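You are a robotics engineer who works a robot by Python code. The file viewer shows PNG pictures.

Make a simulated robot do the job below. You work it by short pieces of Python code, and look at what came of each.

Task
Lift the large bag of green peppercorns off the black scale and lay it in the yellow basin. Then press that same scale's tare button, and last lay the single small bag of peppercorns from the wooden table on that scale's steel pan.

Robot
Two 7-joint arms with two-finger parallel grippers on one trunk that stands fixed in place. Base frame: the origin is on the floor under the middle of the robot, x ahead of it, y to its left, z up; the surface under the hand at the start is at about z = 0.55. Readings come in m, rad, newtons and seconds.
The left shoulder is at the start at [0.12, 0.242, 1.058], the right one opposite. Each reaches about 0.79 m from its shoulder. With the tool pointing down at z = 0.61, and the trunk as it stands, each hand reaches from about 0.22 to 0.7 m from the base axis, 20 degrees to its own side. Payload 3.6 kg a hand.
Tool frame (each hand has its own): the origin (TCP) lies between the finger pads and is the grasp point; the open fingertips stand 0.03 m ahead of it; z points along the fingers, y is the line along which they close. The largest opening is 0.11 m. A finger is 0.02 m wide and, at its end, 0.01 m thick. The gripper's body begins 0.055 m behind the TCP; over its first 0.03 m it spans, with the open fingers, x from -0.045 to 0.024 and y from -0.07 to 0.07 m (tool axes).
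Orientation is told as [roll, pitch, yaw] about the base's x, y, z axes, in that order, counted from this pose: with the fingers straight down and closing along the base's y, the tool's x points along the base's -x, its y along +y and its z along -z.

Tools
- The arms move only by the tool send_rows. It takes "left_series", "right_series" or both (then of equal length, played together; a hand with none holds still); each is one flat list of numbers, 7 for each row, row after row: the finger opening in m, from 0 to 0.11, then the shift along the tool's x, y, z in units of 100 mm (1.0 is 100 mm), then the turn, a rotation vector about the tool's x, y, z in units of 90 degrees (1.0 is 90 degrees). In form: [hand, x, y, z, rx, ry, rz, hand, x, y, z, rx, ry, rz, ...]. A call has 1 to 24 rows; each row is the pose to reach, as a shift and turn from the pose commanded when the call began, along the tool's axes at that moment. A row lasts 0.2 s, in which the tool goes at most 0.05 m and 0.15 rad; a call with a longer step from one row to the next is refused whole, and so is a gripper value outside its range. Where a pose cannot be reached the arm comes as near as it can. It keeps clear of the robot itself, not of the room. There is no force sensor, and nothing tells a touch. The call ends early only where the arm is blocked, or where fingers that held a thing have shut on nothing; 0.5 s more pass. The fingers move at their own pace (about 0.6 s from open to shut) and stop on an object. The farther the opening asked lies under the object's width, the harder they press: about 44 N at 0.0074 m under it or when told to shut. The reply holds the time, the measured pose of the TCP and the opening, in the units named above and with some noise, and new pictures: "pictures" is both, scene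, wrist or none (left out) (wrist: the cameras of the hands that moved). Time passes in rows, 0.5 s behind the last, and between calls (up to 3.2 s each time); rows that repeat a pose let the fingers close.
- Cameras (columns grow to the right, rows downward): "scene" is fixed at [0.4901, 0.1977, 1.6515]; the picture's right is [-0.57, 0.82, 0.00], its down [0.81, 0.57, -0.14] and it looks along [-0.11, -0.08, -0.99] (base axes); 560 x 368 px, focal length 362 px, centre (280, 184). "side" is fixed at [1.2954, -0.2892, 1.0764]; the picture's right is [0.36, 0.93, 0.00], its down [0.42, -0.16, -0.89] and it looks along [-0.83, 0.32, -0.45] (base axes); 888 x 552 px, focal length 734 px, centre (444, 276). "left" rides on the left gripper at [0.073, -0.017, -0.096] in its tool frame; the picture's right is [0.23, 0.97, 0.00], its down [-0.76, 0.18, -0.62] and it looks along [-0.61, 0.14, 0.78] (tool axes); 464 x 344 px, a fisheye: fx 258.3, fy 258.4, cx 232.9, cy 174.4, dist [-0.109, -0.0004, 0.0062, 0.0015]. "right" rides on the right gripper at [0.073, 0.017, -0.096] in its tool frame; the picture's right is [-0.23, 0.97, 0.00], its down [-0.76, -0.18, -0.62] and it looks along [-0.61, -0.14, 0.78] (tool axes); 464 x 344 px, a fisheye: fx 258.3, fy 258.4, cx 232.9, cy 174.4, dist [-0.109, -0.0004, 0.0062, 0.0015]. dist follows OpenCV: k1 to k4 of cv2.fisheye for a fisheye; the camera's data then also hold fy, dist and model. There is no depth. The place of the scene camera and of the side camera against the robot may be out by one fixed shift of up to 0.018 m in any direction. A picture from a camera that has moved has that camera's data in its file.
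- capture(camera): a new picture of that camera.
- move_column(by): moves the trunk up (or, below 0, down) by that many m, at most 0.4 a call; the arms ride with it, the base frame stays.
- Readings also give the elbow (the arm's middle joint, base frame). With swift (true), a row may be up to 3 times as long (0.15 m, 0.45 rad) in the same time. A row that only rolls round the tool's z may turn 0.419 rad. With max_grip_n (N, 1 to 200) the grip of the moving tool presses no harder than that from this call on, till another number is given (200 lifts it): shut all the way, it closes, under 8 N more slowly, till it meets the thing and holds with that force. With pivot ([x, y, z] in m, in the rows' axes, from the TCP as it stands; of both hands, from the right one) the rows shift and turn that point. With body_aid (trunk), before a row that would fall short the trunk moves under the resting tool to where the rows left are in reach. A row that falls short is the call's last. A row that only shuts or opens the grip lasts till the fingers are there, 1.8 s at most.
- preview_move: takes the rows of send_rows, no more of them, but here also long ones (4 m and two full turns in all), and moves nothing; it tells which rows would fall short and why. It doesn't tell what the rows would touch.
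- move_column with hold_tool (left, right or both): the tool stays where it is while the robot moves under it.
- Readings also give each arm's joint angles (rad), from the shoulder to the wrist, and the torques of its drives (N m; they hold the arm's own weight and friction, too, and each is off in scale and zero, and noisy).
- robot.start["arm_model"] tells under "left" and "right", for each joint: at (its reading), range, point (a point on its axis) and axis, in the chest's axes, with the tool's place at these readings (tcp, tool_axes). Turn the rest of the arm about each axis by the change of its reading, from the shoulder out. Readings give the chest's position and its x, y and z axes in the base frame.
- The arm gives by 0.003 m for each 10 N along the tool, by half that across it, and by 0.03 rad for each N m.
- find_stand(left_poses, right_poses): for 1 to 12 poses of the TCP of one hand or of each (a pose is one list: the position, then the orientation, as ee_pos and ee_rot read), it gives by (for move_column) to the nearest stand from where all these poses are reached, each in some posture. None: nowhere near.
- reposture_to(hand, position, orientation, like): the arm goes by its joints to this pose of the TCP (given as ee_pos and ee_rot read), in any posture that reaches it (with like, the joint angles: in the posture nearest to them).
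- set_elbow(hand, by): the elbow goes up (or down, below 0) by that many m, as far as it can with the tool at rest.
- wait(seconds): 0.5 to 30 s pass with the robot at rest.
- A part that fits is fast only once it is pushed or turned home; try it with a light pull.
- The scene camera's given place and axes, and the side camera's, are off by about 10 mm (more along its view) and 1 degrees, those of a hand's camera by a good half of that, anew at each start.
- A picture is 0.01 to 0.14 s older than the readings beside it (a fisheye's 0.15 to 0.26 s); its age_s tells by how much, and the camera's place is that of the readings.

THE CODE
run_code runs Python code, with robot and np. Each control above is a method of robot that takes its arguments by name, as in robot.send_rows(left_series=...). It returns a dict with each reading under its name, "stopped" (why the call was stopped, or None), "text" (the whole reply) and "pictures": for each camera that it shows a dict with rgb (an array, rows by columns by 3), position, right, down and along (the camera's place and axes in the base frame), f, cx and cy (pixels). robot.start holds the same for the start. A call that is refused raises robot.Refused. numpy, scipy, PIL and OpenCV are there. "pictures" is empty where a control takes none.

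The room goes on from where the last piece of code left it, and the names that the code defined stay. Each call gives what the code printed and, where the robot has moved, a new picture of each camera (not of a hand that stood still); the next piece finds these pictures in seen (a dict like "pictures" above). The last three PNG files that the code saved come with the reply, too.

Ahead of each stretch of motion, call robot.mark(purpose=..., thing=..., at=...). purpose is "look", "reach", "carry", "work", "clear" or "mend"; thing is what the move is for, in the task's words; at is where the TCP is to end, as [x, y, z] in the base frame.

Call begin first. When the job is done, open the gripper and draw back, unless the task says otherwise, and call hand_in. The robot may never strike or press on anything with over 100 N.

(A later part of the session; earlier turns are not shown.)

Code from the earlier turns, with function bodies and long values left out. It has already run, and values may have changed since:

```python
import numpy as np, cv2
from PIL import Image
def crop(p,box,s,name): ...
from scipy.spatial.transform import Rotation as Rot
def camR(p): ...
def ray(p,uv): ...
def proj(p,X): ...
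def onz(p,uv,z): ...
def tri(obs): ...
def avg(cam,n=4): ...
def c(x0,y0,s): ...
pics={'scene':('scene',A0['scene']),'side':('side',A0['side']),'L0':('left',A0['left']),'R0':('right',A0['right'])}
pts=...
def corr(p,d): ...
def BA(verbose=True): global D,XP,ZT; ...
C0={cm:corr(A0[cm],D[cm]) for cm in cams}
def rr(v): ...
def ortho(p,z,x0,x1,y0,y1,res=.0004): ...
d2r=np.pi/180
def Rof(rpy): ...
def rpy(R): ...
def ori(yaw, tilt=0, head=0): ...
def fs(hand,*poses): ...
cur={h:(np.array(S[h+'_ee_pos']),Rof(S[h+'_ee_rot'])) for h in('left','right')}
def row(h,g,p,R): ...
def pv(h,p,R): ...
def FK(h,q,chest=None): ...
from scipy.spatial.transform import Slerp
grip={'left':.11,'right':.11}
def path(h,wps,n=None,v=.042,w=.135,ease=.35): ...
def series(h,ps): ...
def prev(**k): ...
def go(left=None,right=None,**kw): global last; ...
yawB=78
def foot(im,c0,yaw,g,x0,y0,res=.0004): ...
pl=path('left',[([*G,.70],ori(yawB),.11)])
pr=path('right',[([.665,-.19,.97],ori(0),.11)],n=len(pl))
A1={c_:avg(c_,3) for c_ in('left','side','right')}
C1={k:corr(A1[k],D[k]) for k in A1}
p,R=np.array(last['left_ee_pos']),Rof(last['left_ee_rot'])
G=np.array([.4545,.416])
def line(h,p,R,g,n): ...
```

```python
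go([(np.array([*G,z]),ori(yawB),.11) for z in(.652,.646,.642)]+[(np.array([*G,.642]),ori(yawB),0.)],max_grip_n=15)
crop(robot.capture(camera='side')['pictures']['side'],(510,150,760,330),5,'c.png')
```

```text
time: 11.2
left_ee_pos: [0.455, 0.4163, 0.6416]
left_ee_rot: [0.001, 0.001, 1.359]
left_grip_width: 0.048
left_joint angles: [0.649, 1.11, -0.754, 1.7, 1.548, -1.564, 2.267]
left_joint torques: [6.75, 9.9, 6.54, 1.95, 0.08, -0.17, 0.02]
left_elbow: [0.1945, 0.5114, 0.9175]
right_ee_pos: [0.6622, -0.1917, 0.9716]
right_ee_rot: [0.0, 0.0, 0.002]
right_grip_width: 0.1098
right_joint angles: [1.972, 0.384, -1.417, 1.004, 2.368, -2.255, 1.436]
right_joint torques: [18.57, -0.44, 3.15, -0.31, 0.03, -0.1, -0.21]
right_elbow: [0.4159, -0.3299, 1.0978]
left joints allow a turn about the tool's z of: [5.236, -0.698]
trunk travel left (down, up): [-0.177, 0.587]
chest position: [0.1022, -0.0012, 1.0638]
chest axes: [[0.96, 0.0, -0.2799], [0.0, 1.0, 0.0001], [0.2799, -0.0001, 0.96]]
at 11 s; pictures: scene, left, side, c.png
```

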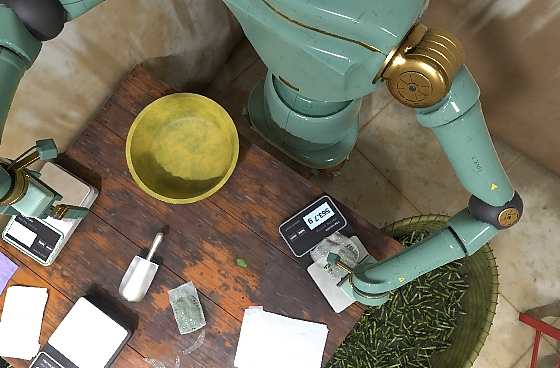

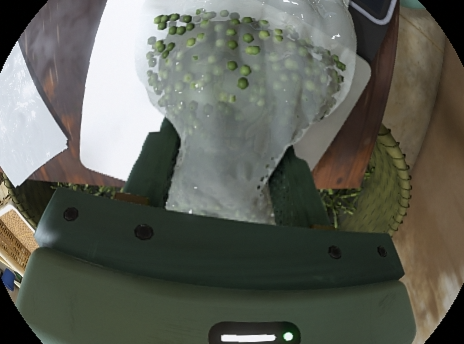

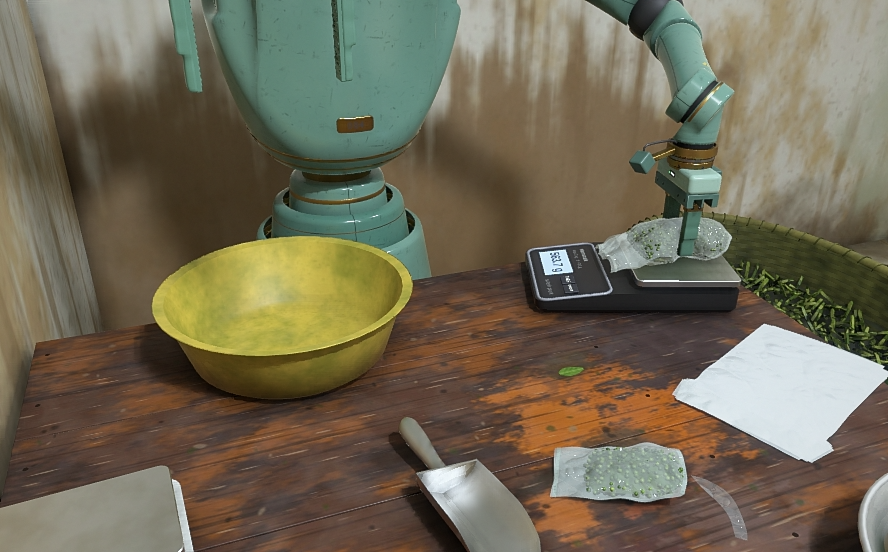

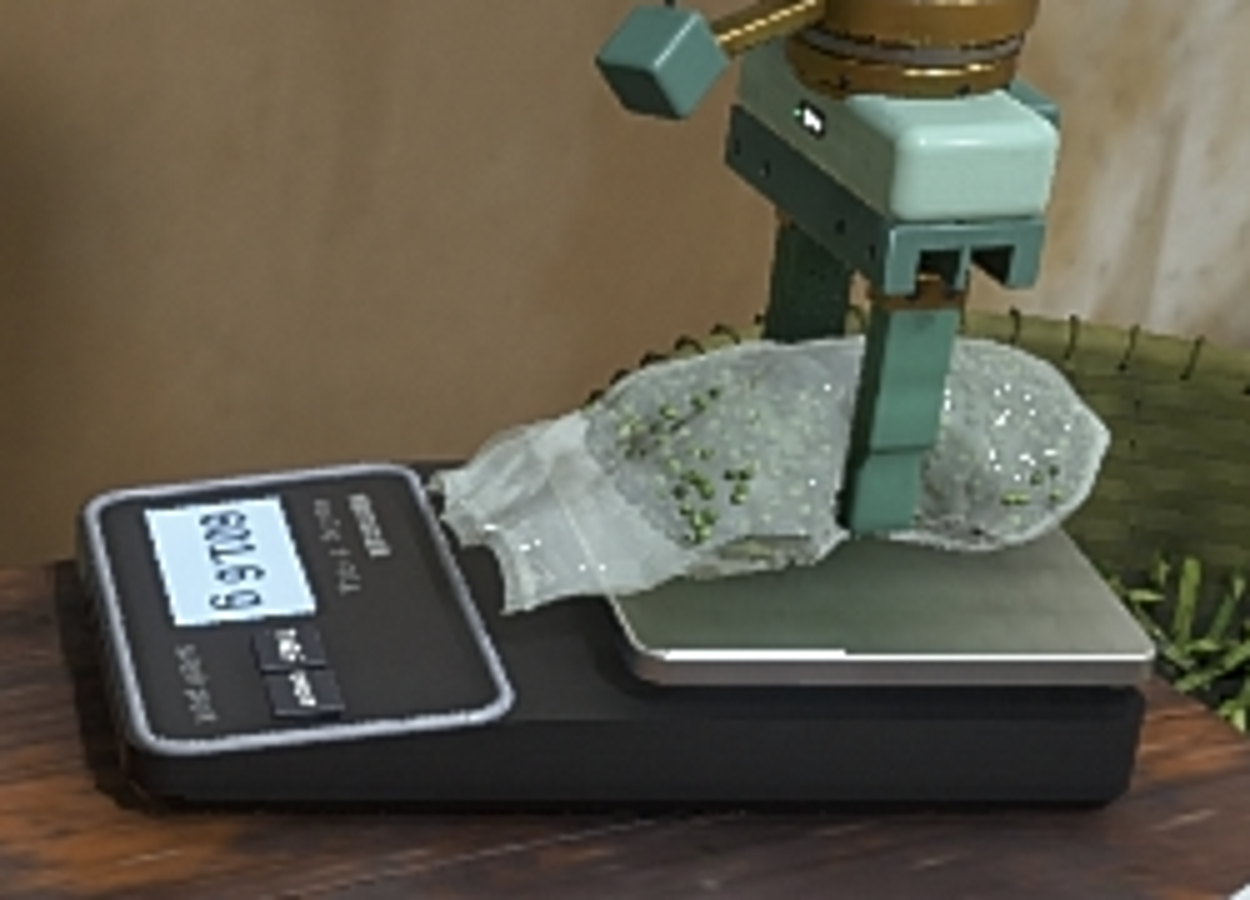

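```python
for yw,t in[(45,0),(45,8),(45,14),(60,10)]:
    B=np.array([.447,-.145])
    pl=path('left',[([*G,.73],ori(yawB),0),([.455,.3,.77],ori(yawB-6),0),([B[0],B[1]+.03,.76],ori(yw,t,-70),0),([*B,.6],ori(yw,t,-70),0)])
    prev(left=pl)
robot.mark(purpose='carry',thing='large bag of green peppercorns',at=[.447,-.145,.60])
go([(np.array(a),ori(yawB-k),0.) for a,k in[([*G,.652],0),([*G,.672],0),([*G,.70],0),([G[0],.412,.728],0),([G[0],.40,.748],1)]])
```

```text
{'left': 20} every row is in reach
{'left': 20} every row is in reach
{'left': 20} every row is in reach
{'left': 20} every row is in reach
time: 15.9
left_ee_pos: [0.454, 0.3992, 0.7486]
left_ee_rot: [-0.001, -0.002, 1.344]
left_grip_width: 0.0208
left_joint angles: [0.805, 1.25, -0.737, 1.944, 1.808, -1.812, 2.487]
left_joint torques: [7.99, 10.8, 8.59, 2.53, 0.14, 0.01, 0.07]
left_elbow: [0.1957, 0.5341, 0.9695]
right_ee_pos: [0.663, -0.1899, 0.9709]
right_ee_rot: [0.0, 0.0, 0.002]
right_grip_width: 0.1098
right_joint angles: [1.972, 0.384, -1.417, 1.004, 2.368, -2.255, 1.436]
right_joint torques: [18.43, -1.06, 3.89, 0.22, 0.11, -0.08, -0.23]
right_elbow: [0.4159, -0.3299, 1.0978]
left joints allow a turn about the tool's z of: [5.585, -0.524]
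trunk travel left (down, up): [-0.177, 0.587]
chest position: [0.1025, -0.0008, 1.0638]
chest axes: [[0.96, -0.0001, -0.2801], [0.0, 1.0, -0.0003], [0.2801, 0.0003, 0.96]]
at 16 s; pictures: scene, left, side
```

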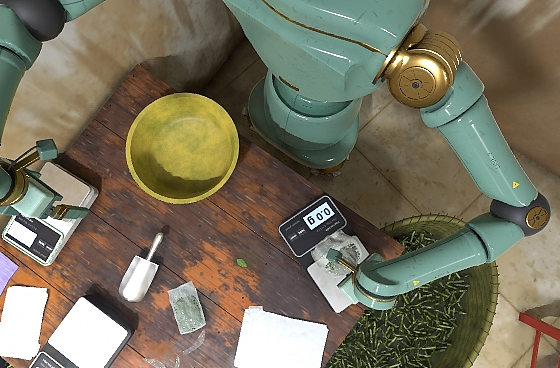

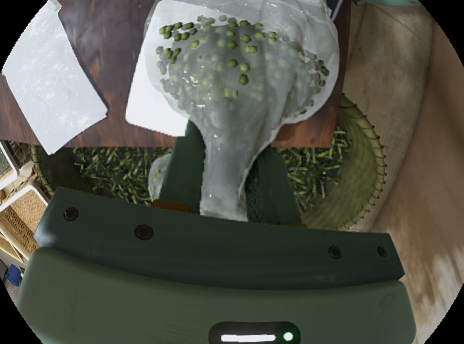

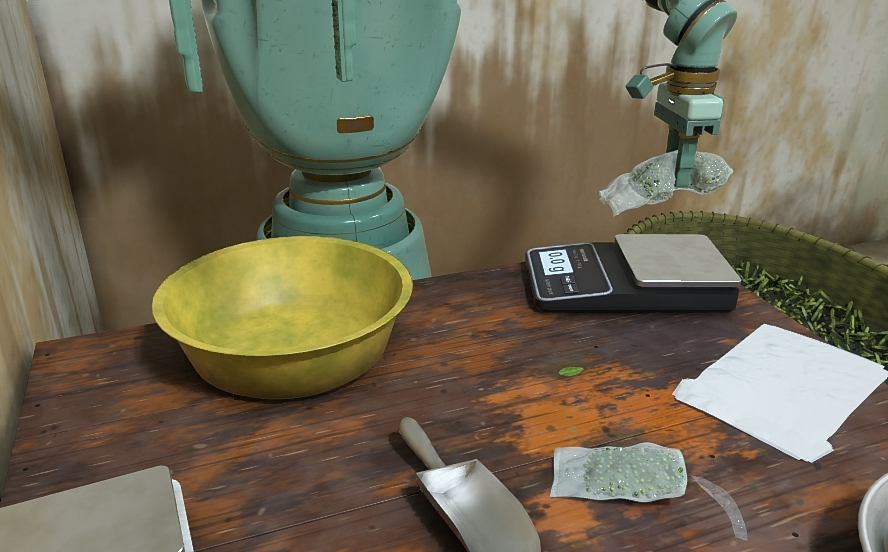

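```python
B=np.array([.448,-.148]);RB=ori(50,8,-90)
pl=path('left',[([.452,.25,.762],ori(70,2,-90),0),([B[0],B[1]+.045,.755],ori(52,8,-90),0),([B[0],B[1]+.004,.70],RB,0),([*B,.625],RB,0)])
pl+=[(np.array([*B,z]),RB,0.) for z in(.61,.601)]
prev(left=pl)
go(pl)
```

```text
{'left': 19} every row is in reach
time: 23.5
left_ee_pos: [0.447, -0.1495, 0.5995]
left_ee_rot: [-0.09, 0.107, 0.865]
left_grip_width: 0.0151
left_joint angles: [1.365, -0.279, -1.915, 0.969, 1.627, -1.197, 2.58]
left_joint torques: [11.91, -4.31, 6.32, 2.15, 0.15, 0.22, 0.08]
left_elbow: [0.3731, 0.1295, 0.9116]
right_ee_pos: [0.6632, -0.1904, 0.9707]
right_ee_rot: [0.0, 0.0, 0.002]
right_grip_width: 0.1098
right_joint angles: [1.972, 0.384, -1.415, 1.004, 2.368, -2.255, 1.436]
right_joint torques: [17.88, -1.26, 3.38, -0.33, 0.0, -0.07, -0.27]
right_elbow: [0.4159, -0.3299, 1.0978]
left joints allow a turn about the tool's z of: [5.585, -0.349]
trunk travel left (down, up): [-0.177, 0.587]
chest position: [0.1027, -0.0013, 1.0636]
chest axes: [[0.9599, 0.0001, -0.2805], [0.0, 1.0, 0.0002], [0.2805, -0.0002, 0.9599]]
at 24 s; pictures: scene, left, side
```

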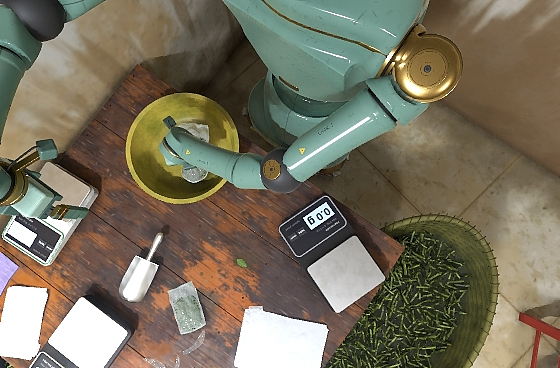

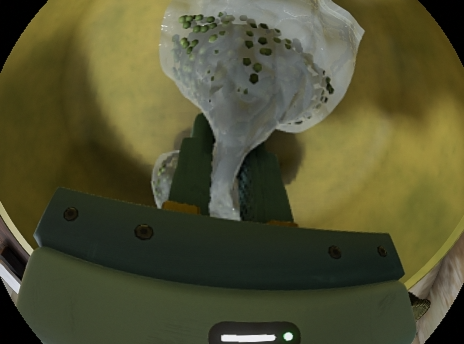

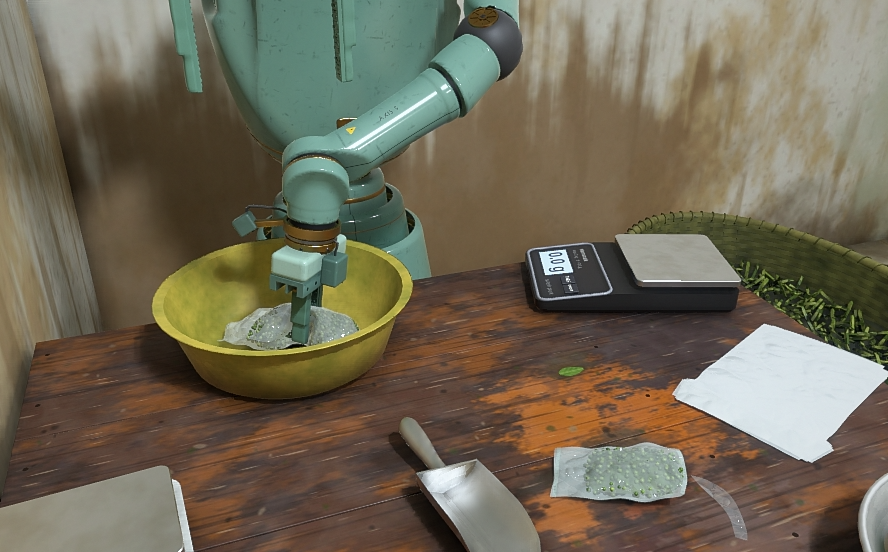

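```python
A2={c_:avg(c_,3) for c_ in('scene','side')}
C2={k:corr(A2[k],D[k]) for k in A2}
robot.mark(purpose='clear',thing='large bag of green peppercorns',at=[.448,-.125,.72])
pl=[(np.array([*B,.599]),RB,.045),(np.array([*B,.598]),RB,.08),(np.array([*B,.598]),RB,.11)]
pl+=[(np.array([B[0],B[1]+dy,z]),RB,.11) for dy,z in[(.002,.612),(.006,.645),(.012,.685),(.023,.72)]]
go(pl)
crop(A2['side'],(520,225,750,320),6,'a.png')
Image.fromarray(np.hstack([ortho(p,.5848,.39,.50,.185,.295,.00025) for p in(C0['left'],C2['scene'],C2['side'])])).save('b.png')
```

```text
time: 30.1
left_ee_pos: [0.4467, -0.1241, 0.7196]
left_ee_rot: [-0.088, 0.111, 0.865]
left_grip_width: 0.1098
left_joint angles: [1.653, -0.112, -1.84, 1.414, 1.794, -1.37, 2.833]
left_joint torques: [12.88, -0.32, 7.91, 1.21, 0.16, 0.05, 0.07]
left_elbow: [0.4182, 0.1796, 0.9888]
right_ee_pos: [0.6631, -0.1903, 0.9708]
right_ee_rot: [0.0, 0.0, 0.002]
right_grip_width: 0.1098
right_joint angles: [1.97, 0.384, -1.415, 1.002, 2.367, -2.255, 1.435]
right_joint torques: [18.27, -0.46, 3.14, 0.11, 0.09, -0.14, -0.25]
right_elbow: [0.4159, -0.3299, 1.0978]
left joints allow a turn about the tool's z of: [5.76, -0.175]
trunk travel left (down, up): [-0.177, 0.587]
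chest position: [0.1023, -0.0012, 1.0642]
chest axes: [[0.9601, 0.0, -0.2796], [0.0, 1.0, 0.0001], [0.2796, -0.0001, 0.9601]]
at 30 s; pictures: scene, left, side, a.png, b.png
```

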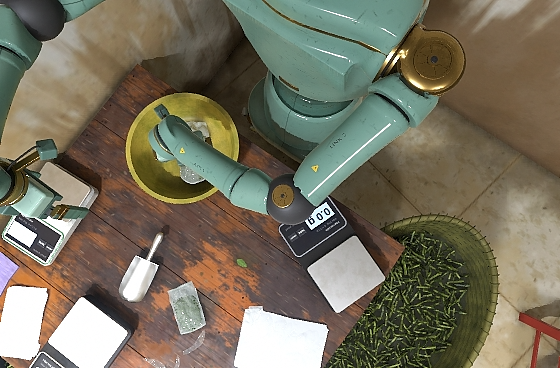

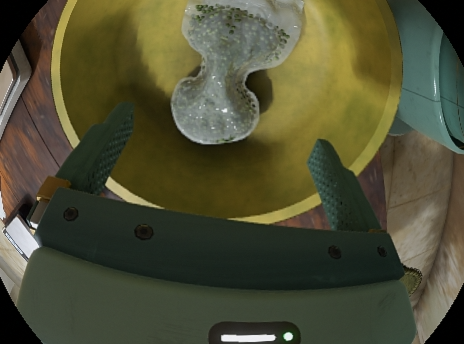

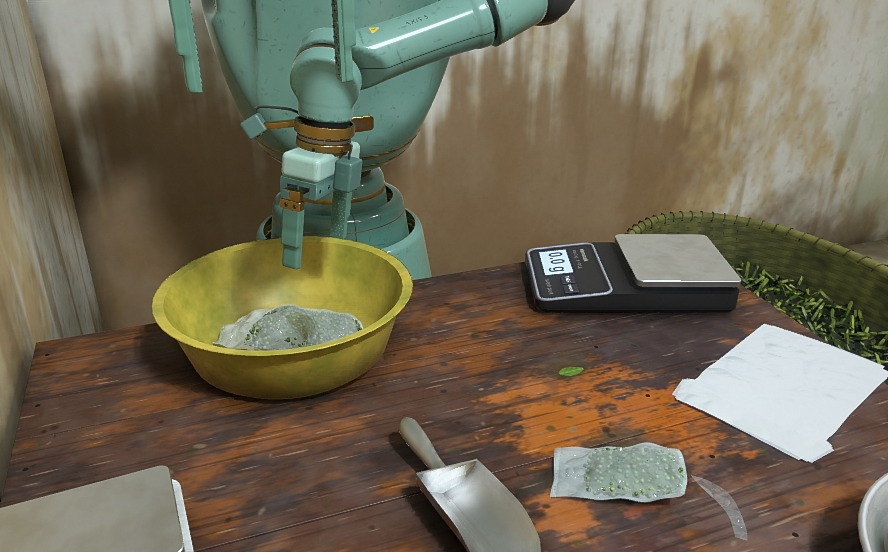

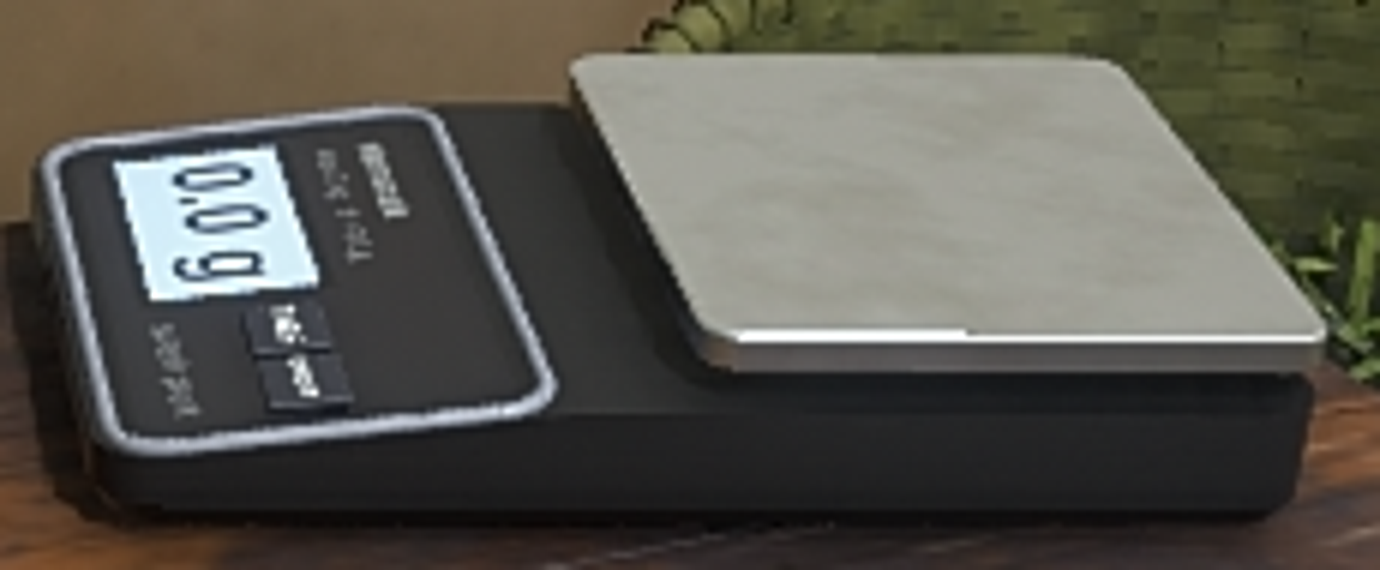

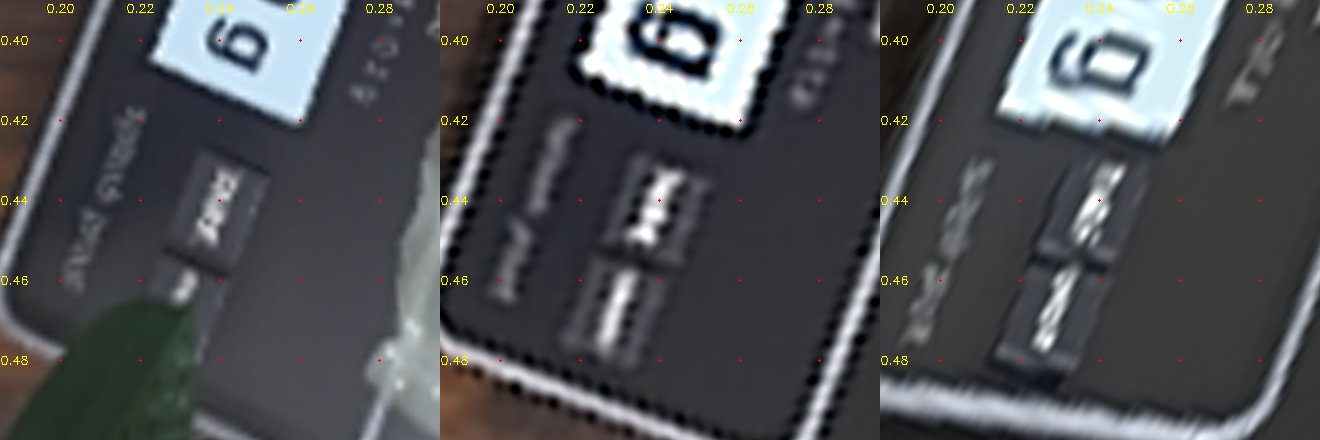

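```python
RT=ori(68.5,6,68.5);zt=RT[:,2]
rowdir=np.array([np.cos(-21.5*d2r),np.sin(-21.5*d2r),0])
T=XP['tare']-rowdir*.002
hov=T-zt*(.03+.028)
pl=path('left',[([.444,.02,.728],ori(50,4,-90),.04),([.44,.19,.70],ori(64,4,68.5),0.),(hov,RT,0.)])
prev(left=pl)
robot.mark(purpose='reach',thing="black scale's tare button",at=[float(a) for a in hov])
go(pl)
A3={c_:avg(c_,3) for c_ in('left','side')}
C3={k:corr(A3[k],D[k]) for k in A3}
crop(A3['left'],(130,0,330,170),6,'a.png');crop(A3['side'],(520,225,620,320),10,'b.png')
print((proj(C3['left'],XP['tare'])-[130,0])*6,(proj(C3['left'],XP['mode'])-[130,0])*6)
```

```text
{'left': 11} every row is in reach
time: 32.9
left_ee_pos: [0.436, 0.2354, 0.6419]
left_ee_rot: [0.002, -0.105, 1.195]
left_grip_width: 0.0698
left_joint angles: [1.634, 0.787, -2.096, 1.957, 1.417, -1.309, 2.937]
left_joint torques: [11.11, 1.89, 6.28, 2.29, 0.03, -0.18, 0.09]
left_elbow: [0.3508, 0.4439, 0.99]
right_ee_pos: [0.663, -0.1902, 0.9709]
right_ee_rot: [0.0, 0.0, 0.002]
right_grip_width: 0.1098
right_joint angles: [1.97, 0.384, -1.415, 1.002, 2.367, -2.255, 1.435]
right_joint torques: [18.23, -1.32, 3.51, 0.02, 0.12, -0.1, -0.21]
right_elbow: [0.4159, -0.3299, 1.0978]
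left joints allow a turn about the tool's z of: [5.934, 0.0]
trunk travel left (down, up): [-0.177, 0.587]
chest position: [0.1022, -0.001, 1.0642]
chest axes: [[0.9601, 0.0, -0.2795], [0.0, 1.0, -0.0001], [0.2795, 0.0001, 0.9601]]
[546.2654 646.1199] [297.8657 601.6668]
at 34 s; pictures: scene, left, side, a.png, b.png
```

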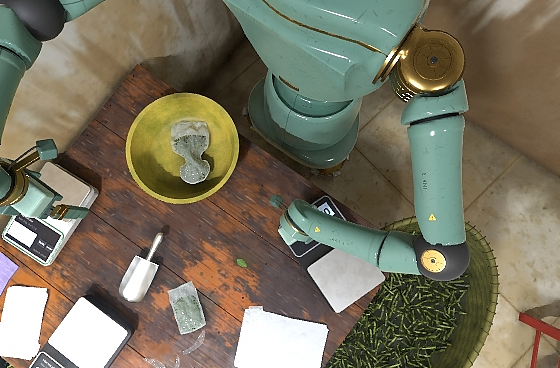

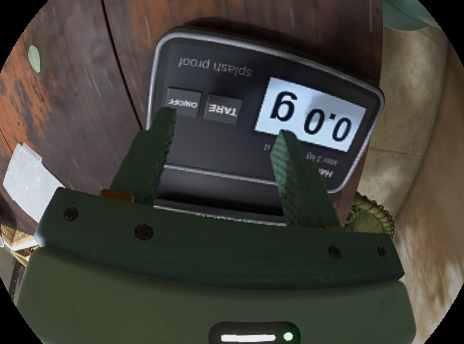

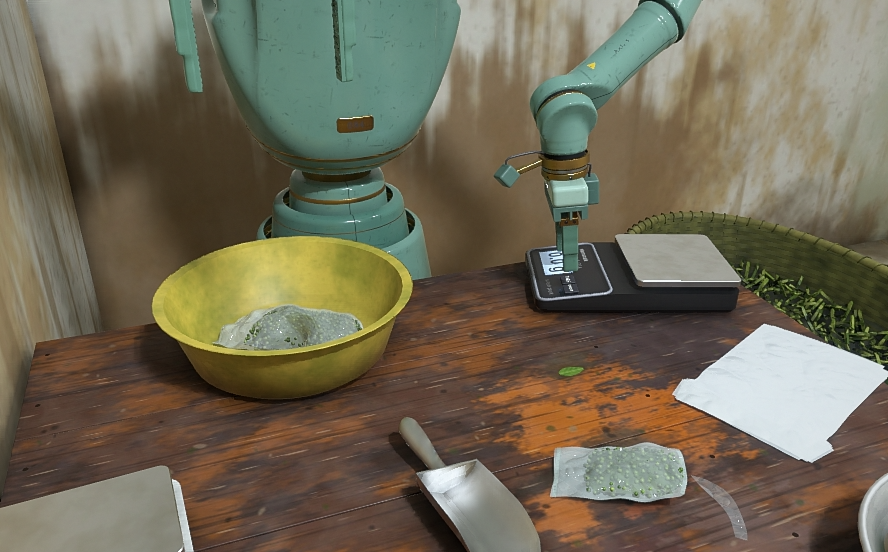

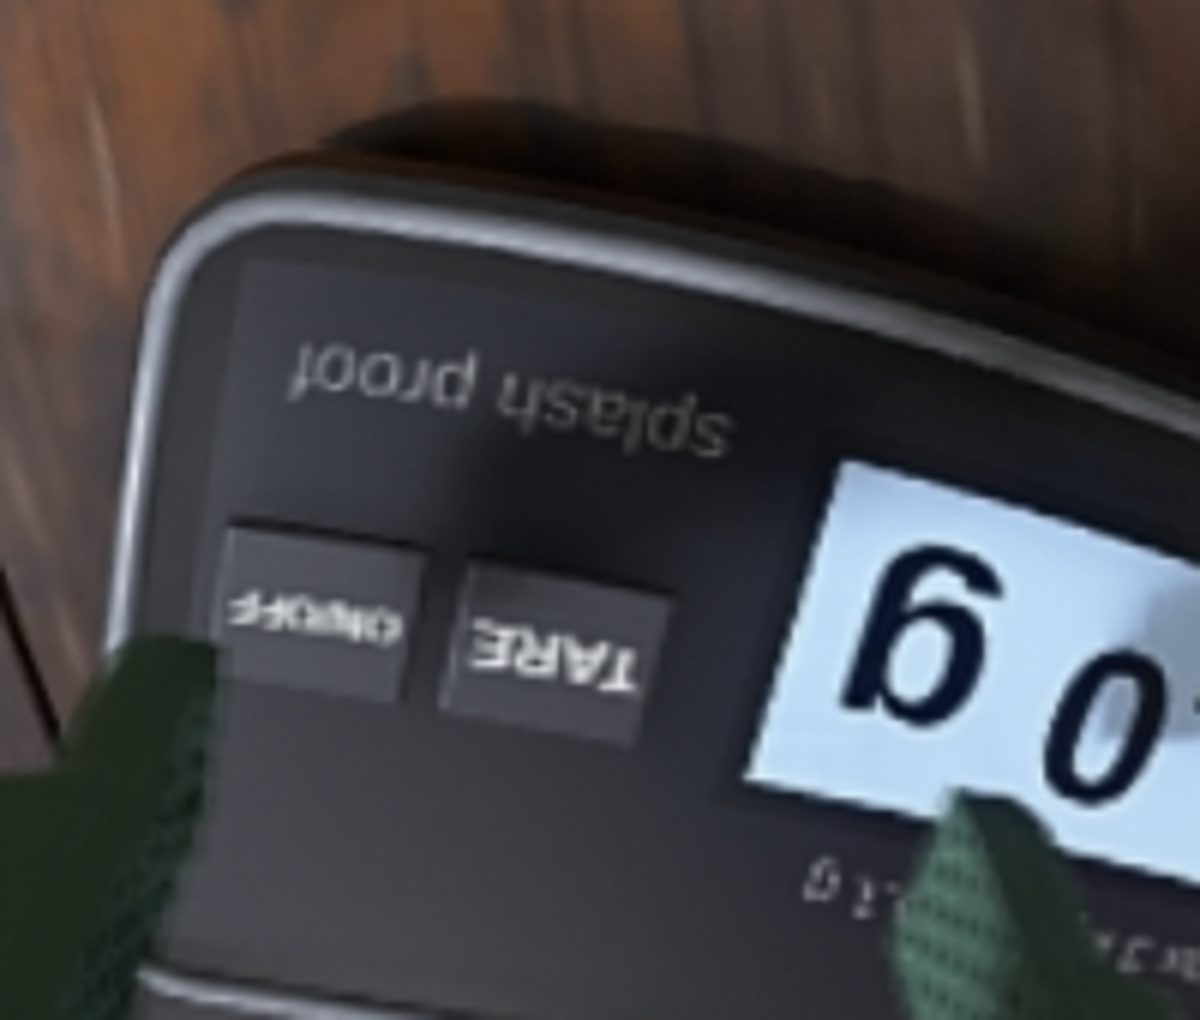

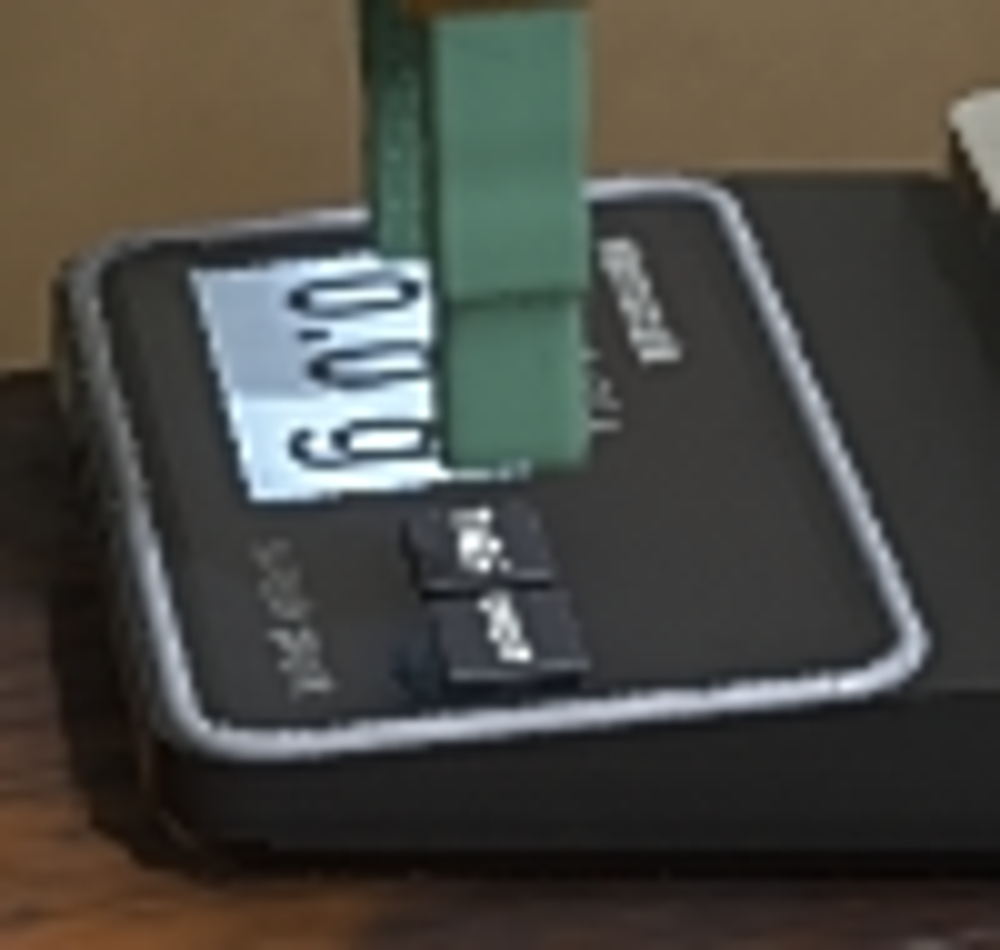

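```python
L6=c(130,0,6)
pics['L3']=('left',A3['left'])
pts['tare']['L3']=L6(555,655);pts['mode']['L3']=L6(316,617);pts['dD']['L3']=L6(842,458);pts['dC']['L3']=L6(742,779)
BA(False)
print(XP['tare'],XP['mode'],XP['dC'],XP['dD'])
C3={k:corr(A3[k],D[k]) for k in A3}
for n in('tare','mode','dC','dD'): print(n,proj(C3['left'],XP[n])-pts[n]['L3'])
r=robot.capture(camera='left');print(r['text'][:400])
```

```text
{'scene': array([-0.0011,  0.0043,  0.0256,  0.011 ,  0.0027,  0.0003]), 'side': array([ 0.0059,  0.0055,  0.0299,  0.0154,  0.0016, -0.0034]), 'left': array([ 0.0014,  0.0023, -0.005 , -0.0167,  0.0202,  0.0046]), 'right': array([0.0044, 0.0002, 0.0009, 0.011 , 0.003 , 0.0064])} 0.5514428618888279
[0.4405 0.2402 0.5845] [0.4665 0.2306 0.5841] [0.421  0.2605 0.5838] [0.4059 0.2213 0.5787]
tare [-0.0973  0.065 ]
mode [-0.1394 -0.2496]
dC [ 0.1411 -0.1654]
dD [ 0.1381 -0.1011]
taken
at 36 s; pictures: none, as the robot has not moved
```

```python
T=XP['tare']-rowdir*.002
robot.mark(purpose='work',thing="black scale's tare button",at=[float(a) for a in T-zt*(.03-.005)])
go([(cur['left'][0],RT,0.)],max_grip_n=200)
if last['left_grip_width']<.002:
    pl=[(T-zt*(.03+d),RT,0.) for d in(.016,.007,.002,-.002,-.005)]
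    prev(left=pl)
    go(pl)
    print('cmd',cur['left'][0])
    A4={c_:avg(c_,1) for c_ in('left','side')}
    crop(A4['left'],(130,30,330,200),6,'a.png');crop(A4['side'],(520,225,620,320),10,'b.png')
```

```text
time: 36.2
left_ee_pos: [0.4355, 0.2351, 0.6408]
left_ee_rot: [0.007, -0.103, 1.196]
left_grip_width: 0.0
left_joint angles: [1.634, 0.78, -2.094, 1.951, 1.426, -1.316, 2.937]
left_joint torques: [10.34, 1.63, 6.38, 1.84, 0.07, -0.07, 0.05]
left_elbow: [0.3508, 0.4424, 0.9927]
right_ee_pos: [0.663, -0.1902, 0.9709]
right_ee_rot: [0.0, 0.0, 0.002]
right_grip_width: 0.1098
right_joint angles: [1.97, 0.384, -1.415, 1.002, 2.367, -2.255, 1.435]
right_joint torques: [18.04, -1.06, 3.49, -0.12, 0.05, -0.12, -0.25]
right_elbow: [0.4159, -0.3299, 1.0978]
left joints allow a turn about the tool's z of: [5.934, 0.0]
trunk travel left (down, up): [-0.177, 0.587]
chest position: [0.1023, -0.0011, 1.0642]
chest axes: [[0.9601, 0.0, -0.2796], [0.0, 1.0, 0.0], [0.2796, 0.0, 0.9601]]
{'left': 5} every row is in reach
time: 37.7
left_ee_pos: [0.438, 0.2391, 0.6106]
left_ee_rot: [0.006, -0.106, 1.197]
left_grip_width: 0.0
left_joint angles: [1.573, 0.749, -2.112, 1.862, 1.361, -1.241, 2.906]
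left_joint torques: [9.76, 2.25, 5.2, 1.55, -0.02, 0.15, 0.05]
left_elbow: [0.3506, 0.4374, 0.9735]
right_ee_pos: [0.6626, -0.1903, 0.9708]
right_ee_rot: [0.0, 0.0, 0.002]
right_grip_width: 0.1098
right_joint angles: [1.97, 0.384, -1.415, 1.004, 2.367, -2.255, 1.436]
right_joint torques: [19.09, -0.32, 3.26, -0.07, 0.13, -0.3, -0.17]
right_elbow: [0.4162, -0.3329, 1.0952]
left joints allow a turn about the tool's z of: [5.934, 0.0]
trunk travel left (down, up): [-0.177, 0.587]
chest position: [0.102, -0.0012, 1.0638]
chest axes: [[0.9601, 0.0002, -0.2797], [-0.0001, 1.0, 0.0002], [0.2797, -0.0001, 0.9601]]
cmd [0.4377 0.2385 0.6093]
at 38 s; pictures: scene, left, side, a.png, b.png
```

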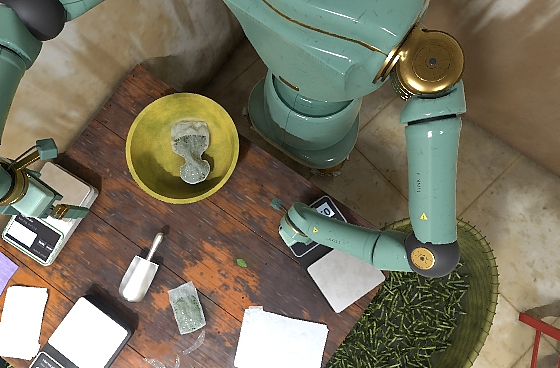

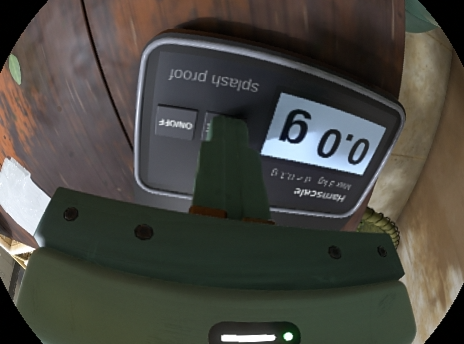

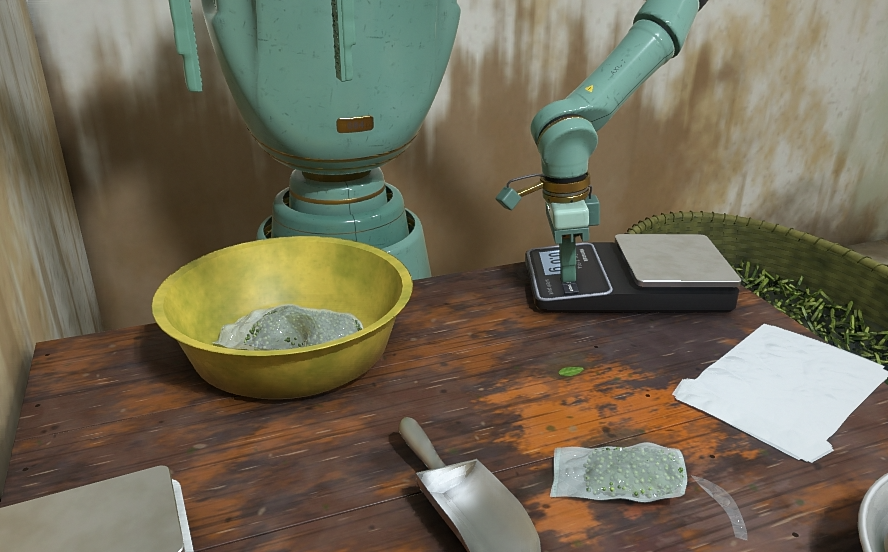

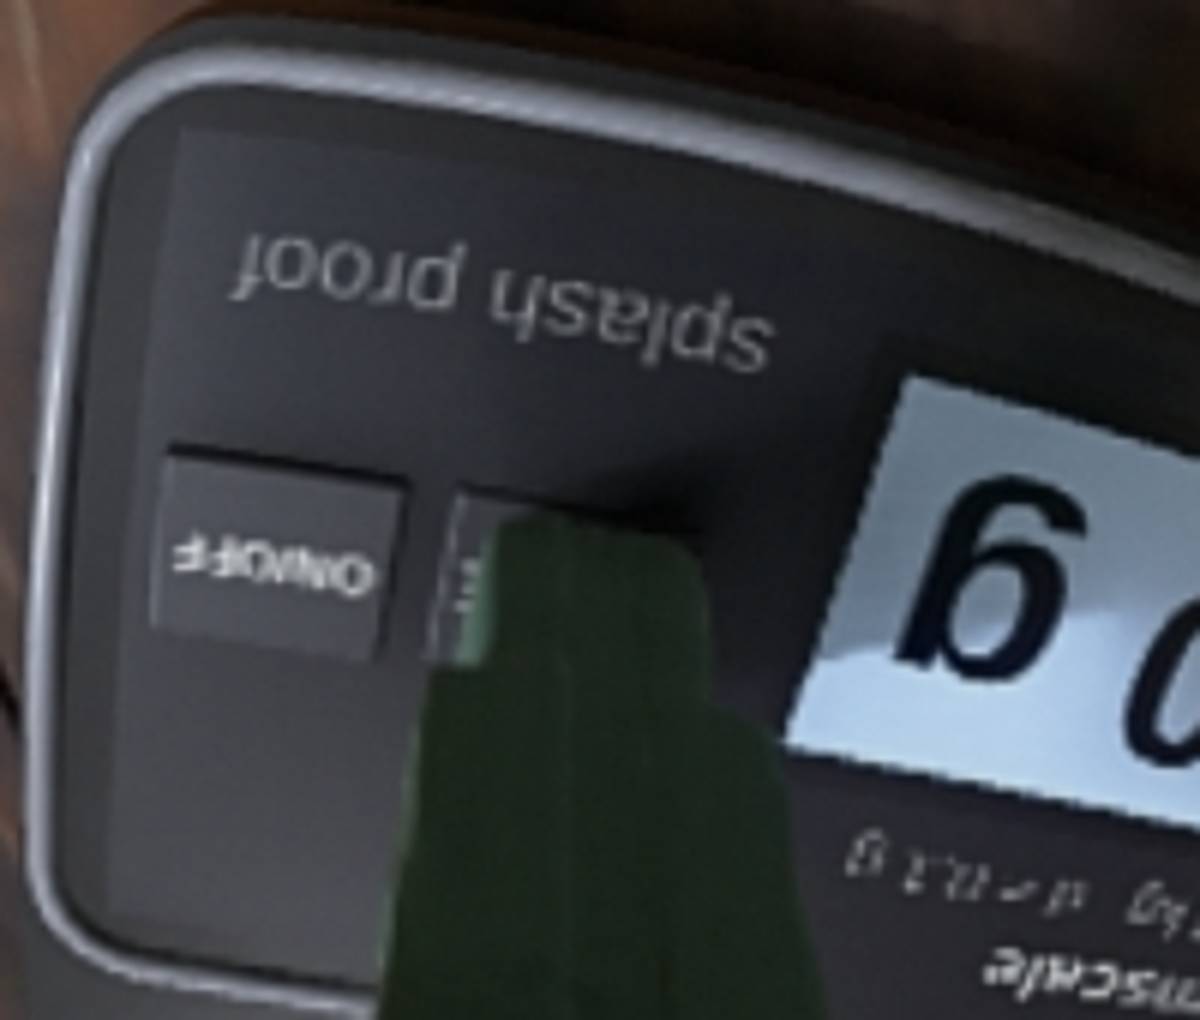

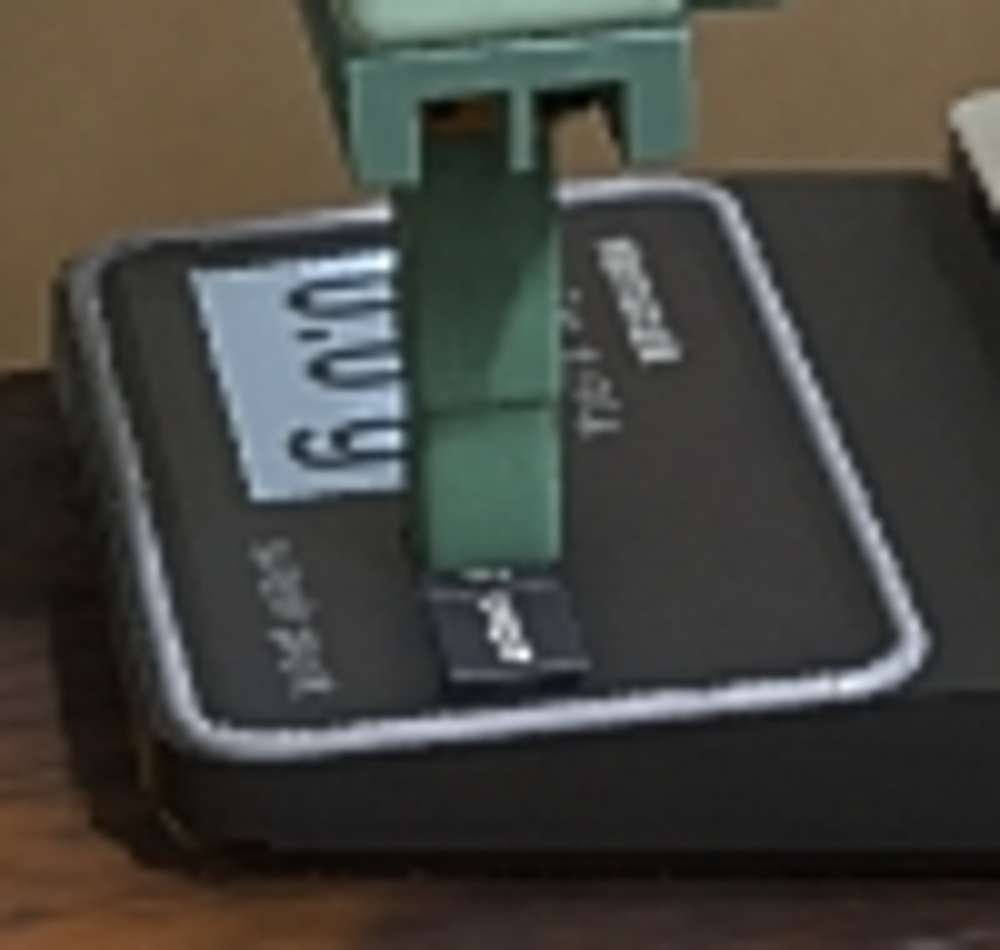

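```python
go([(T-zt*(.03-.0075),RT,0.)])
print('cmd',cur['left'][0])
A5={c_:avg(c_,1) for c_ in('left','side')}
def cr(p,box,s):
    im=Image.fromarray(p['rgb']).crop(box);return np.array(im.resize((im.width*s,im.height*s),Image.BICUBIC))
Image.fromarray(np.clip(np.hstack([cr(a['left'],(145,85,265,155),6) for a in(A4,A5)])*2.0,0,255).astype(np.uint8)).save('a.png')
Image.fromarray(np.clip(np.hstack([cr(a['side'],(552,268,586,300),14) for a in(A3,A4,A5)])*2.0,0,255).astype(np.uint8)).save('b.png')
```

```text
time: 38.1
left_ee_pos: [0.438, 0.239, 0.6105]
left_ee_rot: [0.006, -0.108, 1.197]
left_grip_width: 0.0
left_joint angles: [1.571, 0.745, -2.112, 1.859, 1.363, -1.241, 2.904]
left_joint torques: [8.78, 0.8, 4.9, 0.91, -0.11, 0.44, 0.06]
left_elbow: [0.3485, 0.4335, 0.9724]
right_ee_pos: [0.6624, -0.1909, 0.972]
right_ee_rot: [0.0, 0.0, 0.002]
right_grip_width: 0.1098
right_joint angles: [1.972, 0.384, -1.415, 1.004, 2.367, -2.255, 1.436]
right_joint torques: [17.48, -0.6, 3.36, -0.36, -0.09, -0.05, -0.26]
right_elbow: [0.4174, -0.3306, 1.0974]
left joints allow a turn about the tool's z of: [5.934, -0.175]
trunk travel left (down, up): [-0.177, 0.587]
chest position: [0.0996, -0.0002, 1.063]
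chest axes: [[0.9603, 0.0002, -0.2789], [-0.0001, 1.0, 0.0003], [0.2789, -0.0003, 0.9603]]
cmd [0.4378 0.2387 0.6068]
at 38 s; pictures: scene, side, a.png, b.png
```

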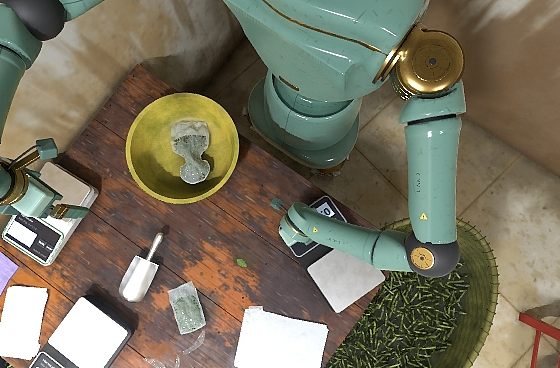

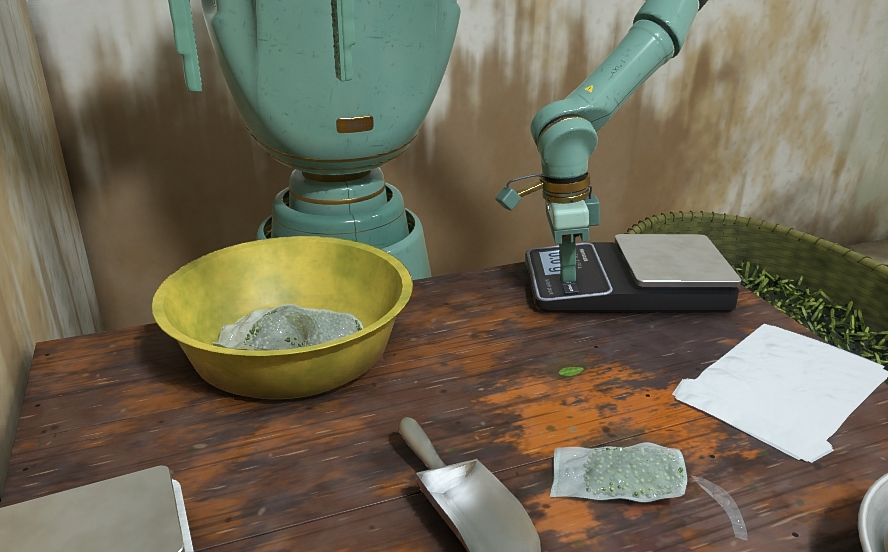

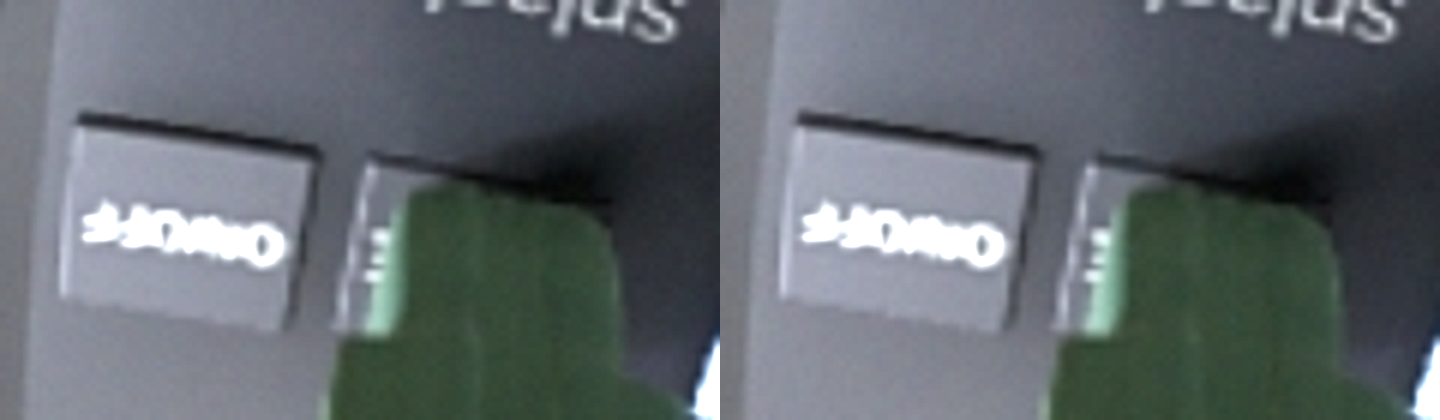

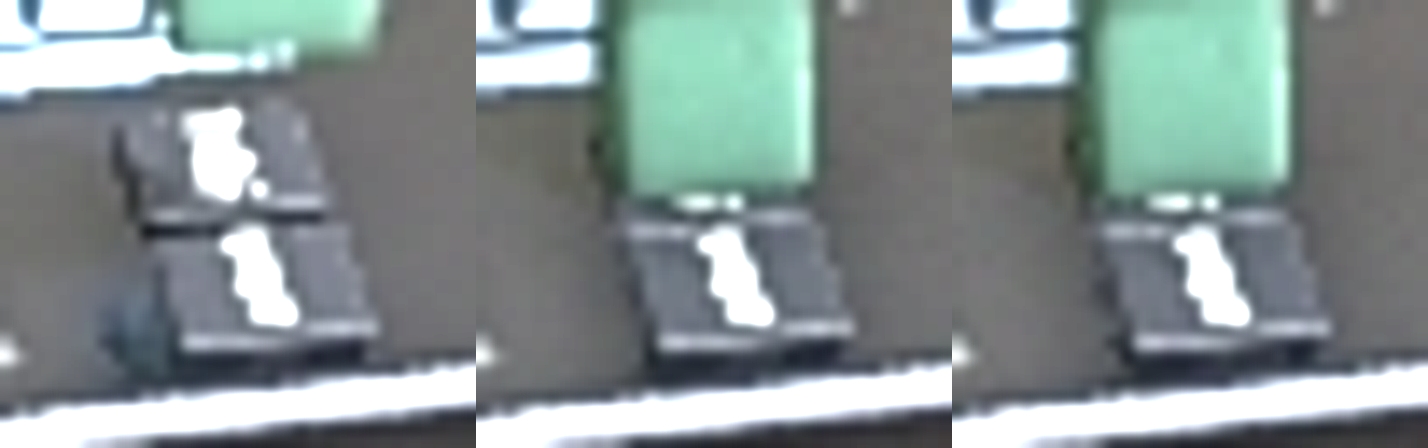

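```python
RS=ori(56,8,-10)
robot.mark(purpose='reach',thing='small bag of peppercorns',at=[.665,.145,.69])
pl=path('left',[(T-zt*(.03+.02),RT,0.),([.48,.225,.675],ori(62,5,40),.03),([.665,.145,.69],RS,.095)])
prev(left=pl)
go(pl)
```

```text
{'left': 8} every row is in reach
time: 40.2
left_ee_pos: [0.6648, 0.1454, 0.6893]
left_ee_rot: [-0.125, -0.05, 0.984]
left_grip_width: 0.0946
left_joint angles: [1.635, 0.291, -1.82, 0.977, 1.845, -1.269, 2.079]
left_joint torques: [16.77, 0.9, 6.22, 0.18, 0.07, 0.08, 0.08]
left_elbow: [0.4166, 0.3028, 0.9865]
right_ee_pos: [0.6622, -0.1919, 0.9703]
right_ee_rot: [0.0, 0.0, 0.002]
right_grip_width: 0.1098
right_joint angles: [1.972, 0.384, -1.417, 1.004, 2.368, -2.257, 1.438]
right_joint torques: [17.87, -0.52, 3.38, -0.38, 0.03, -0.15, -0.3]
right_elbow: [0.4174, -0.3306, 1.0974]
left joints allow a turn about the tool's z of: [5.061, -0.873]
trunk travel left (down, up): [-0.177, 0.587]
chest position: [0.1017, 0.0008, 1.0619]
chest axes: [[0.9598, 0.0001, -0.2805], [-0.0001, 1.0, -0.0001], [0.2805, 0.0001, 0.9598]]
at 40 s; pictures: scene, left, side
```

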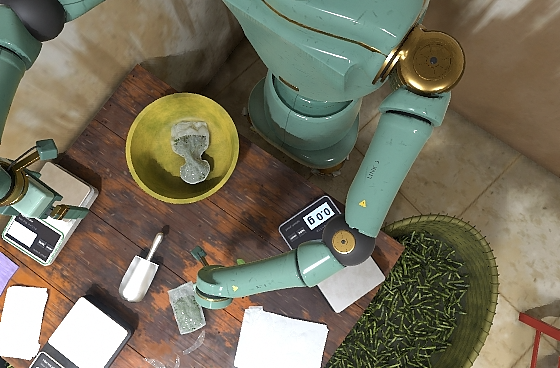

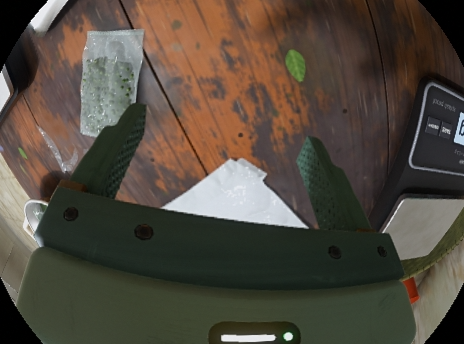

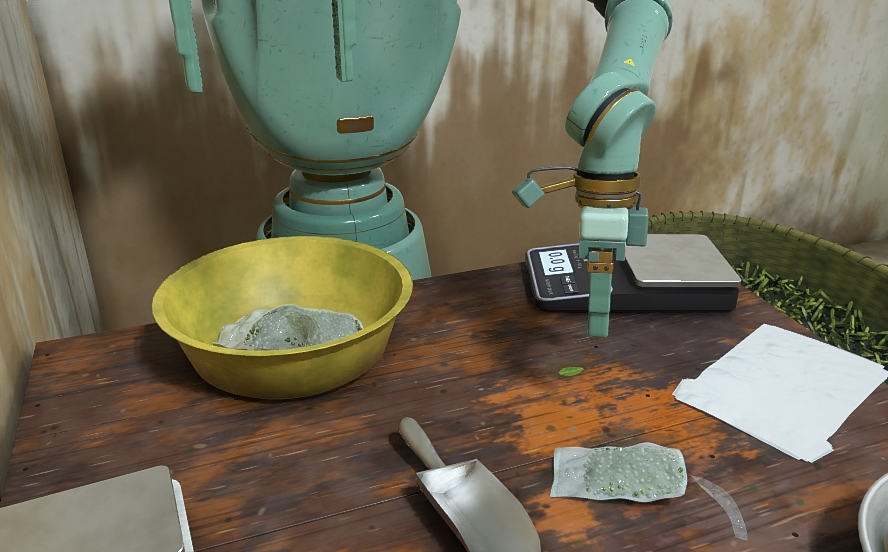

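```python
robot.mark(purpose='reach',thing='small bag of peppercorns',at=[.665,.145,.69])
last=robot.move_column(by=-0.175,hold_tool='both');print(last['text'])
A6={c_:avg(c_,2) for c_ in('left','side','scene')}
C6={k:corr(A6[k],D[k]) for k in A6}
crop(A6['left'],(50,10,190,160),7,'a.png')
```

```text
time: 42.6
left_ee_pos: [0.6651, 0.1461, 0.6899]
left_ee_rot: [-0.126, -0.054, 0.985]
left_grip_width: 0.0946
left_joint angles: [2.08, 0.517, -1.827, 1.524, 1.955, -1.484, 2.433]
left_joint torques: [14.48, 0.57, 7.92, -0.58, -0.03, 0.07, 0.02]
left_elbow: [0.4589, 0.3721, 0.9402]
right_ee_pos: [0.6619, -0.1923, 0.9708]
right_ee_rot: [0.0, -0.002, 0.002]
right_grip_width: 0.1098
right_joint angles: [2.438, 0.443, -1.52, 1.124, 2.81, -2.505, 1.723]
right_joint torques: [15.78, -2.04, 3.59, -1.98, -0.01, -0.06, -0.28]
right_elbow: [0.4469, -0.3491, 1.053]
right hand out of reach, approached as far as the arm can: row 1
trunk travel left (down, up): [-0.058, 0.705]
chest position: [0.1582, -0.0001, 0.9418]
chest axes: [[0.8982, 0.0, -0.4396], [0.0, 1.0, 0.0], [0.4396, 0.0, 0.8982]]
at 43 s; pictures: scene, side, a.png
```

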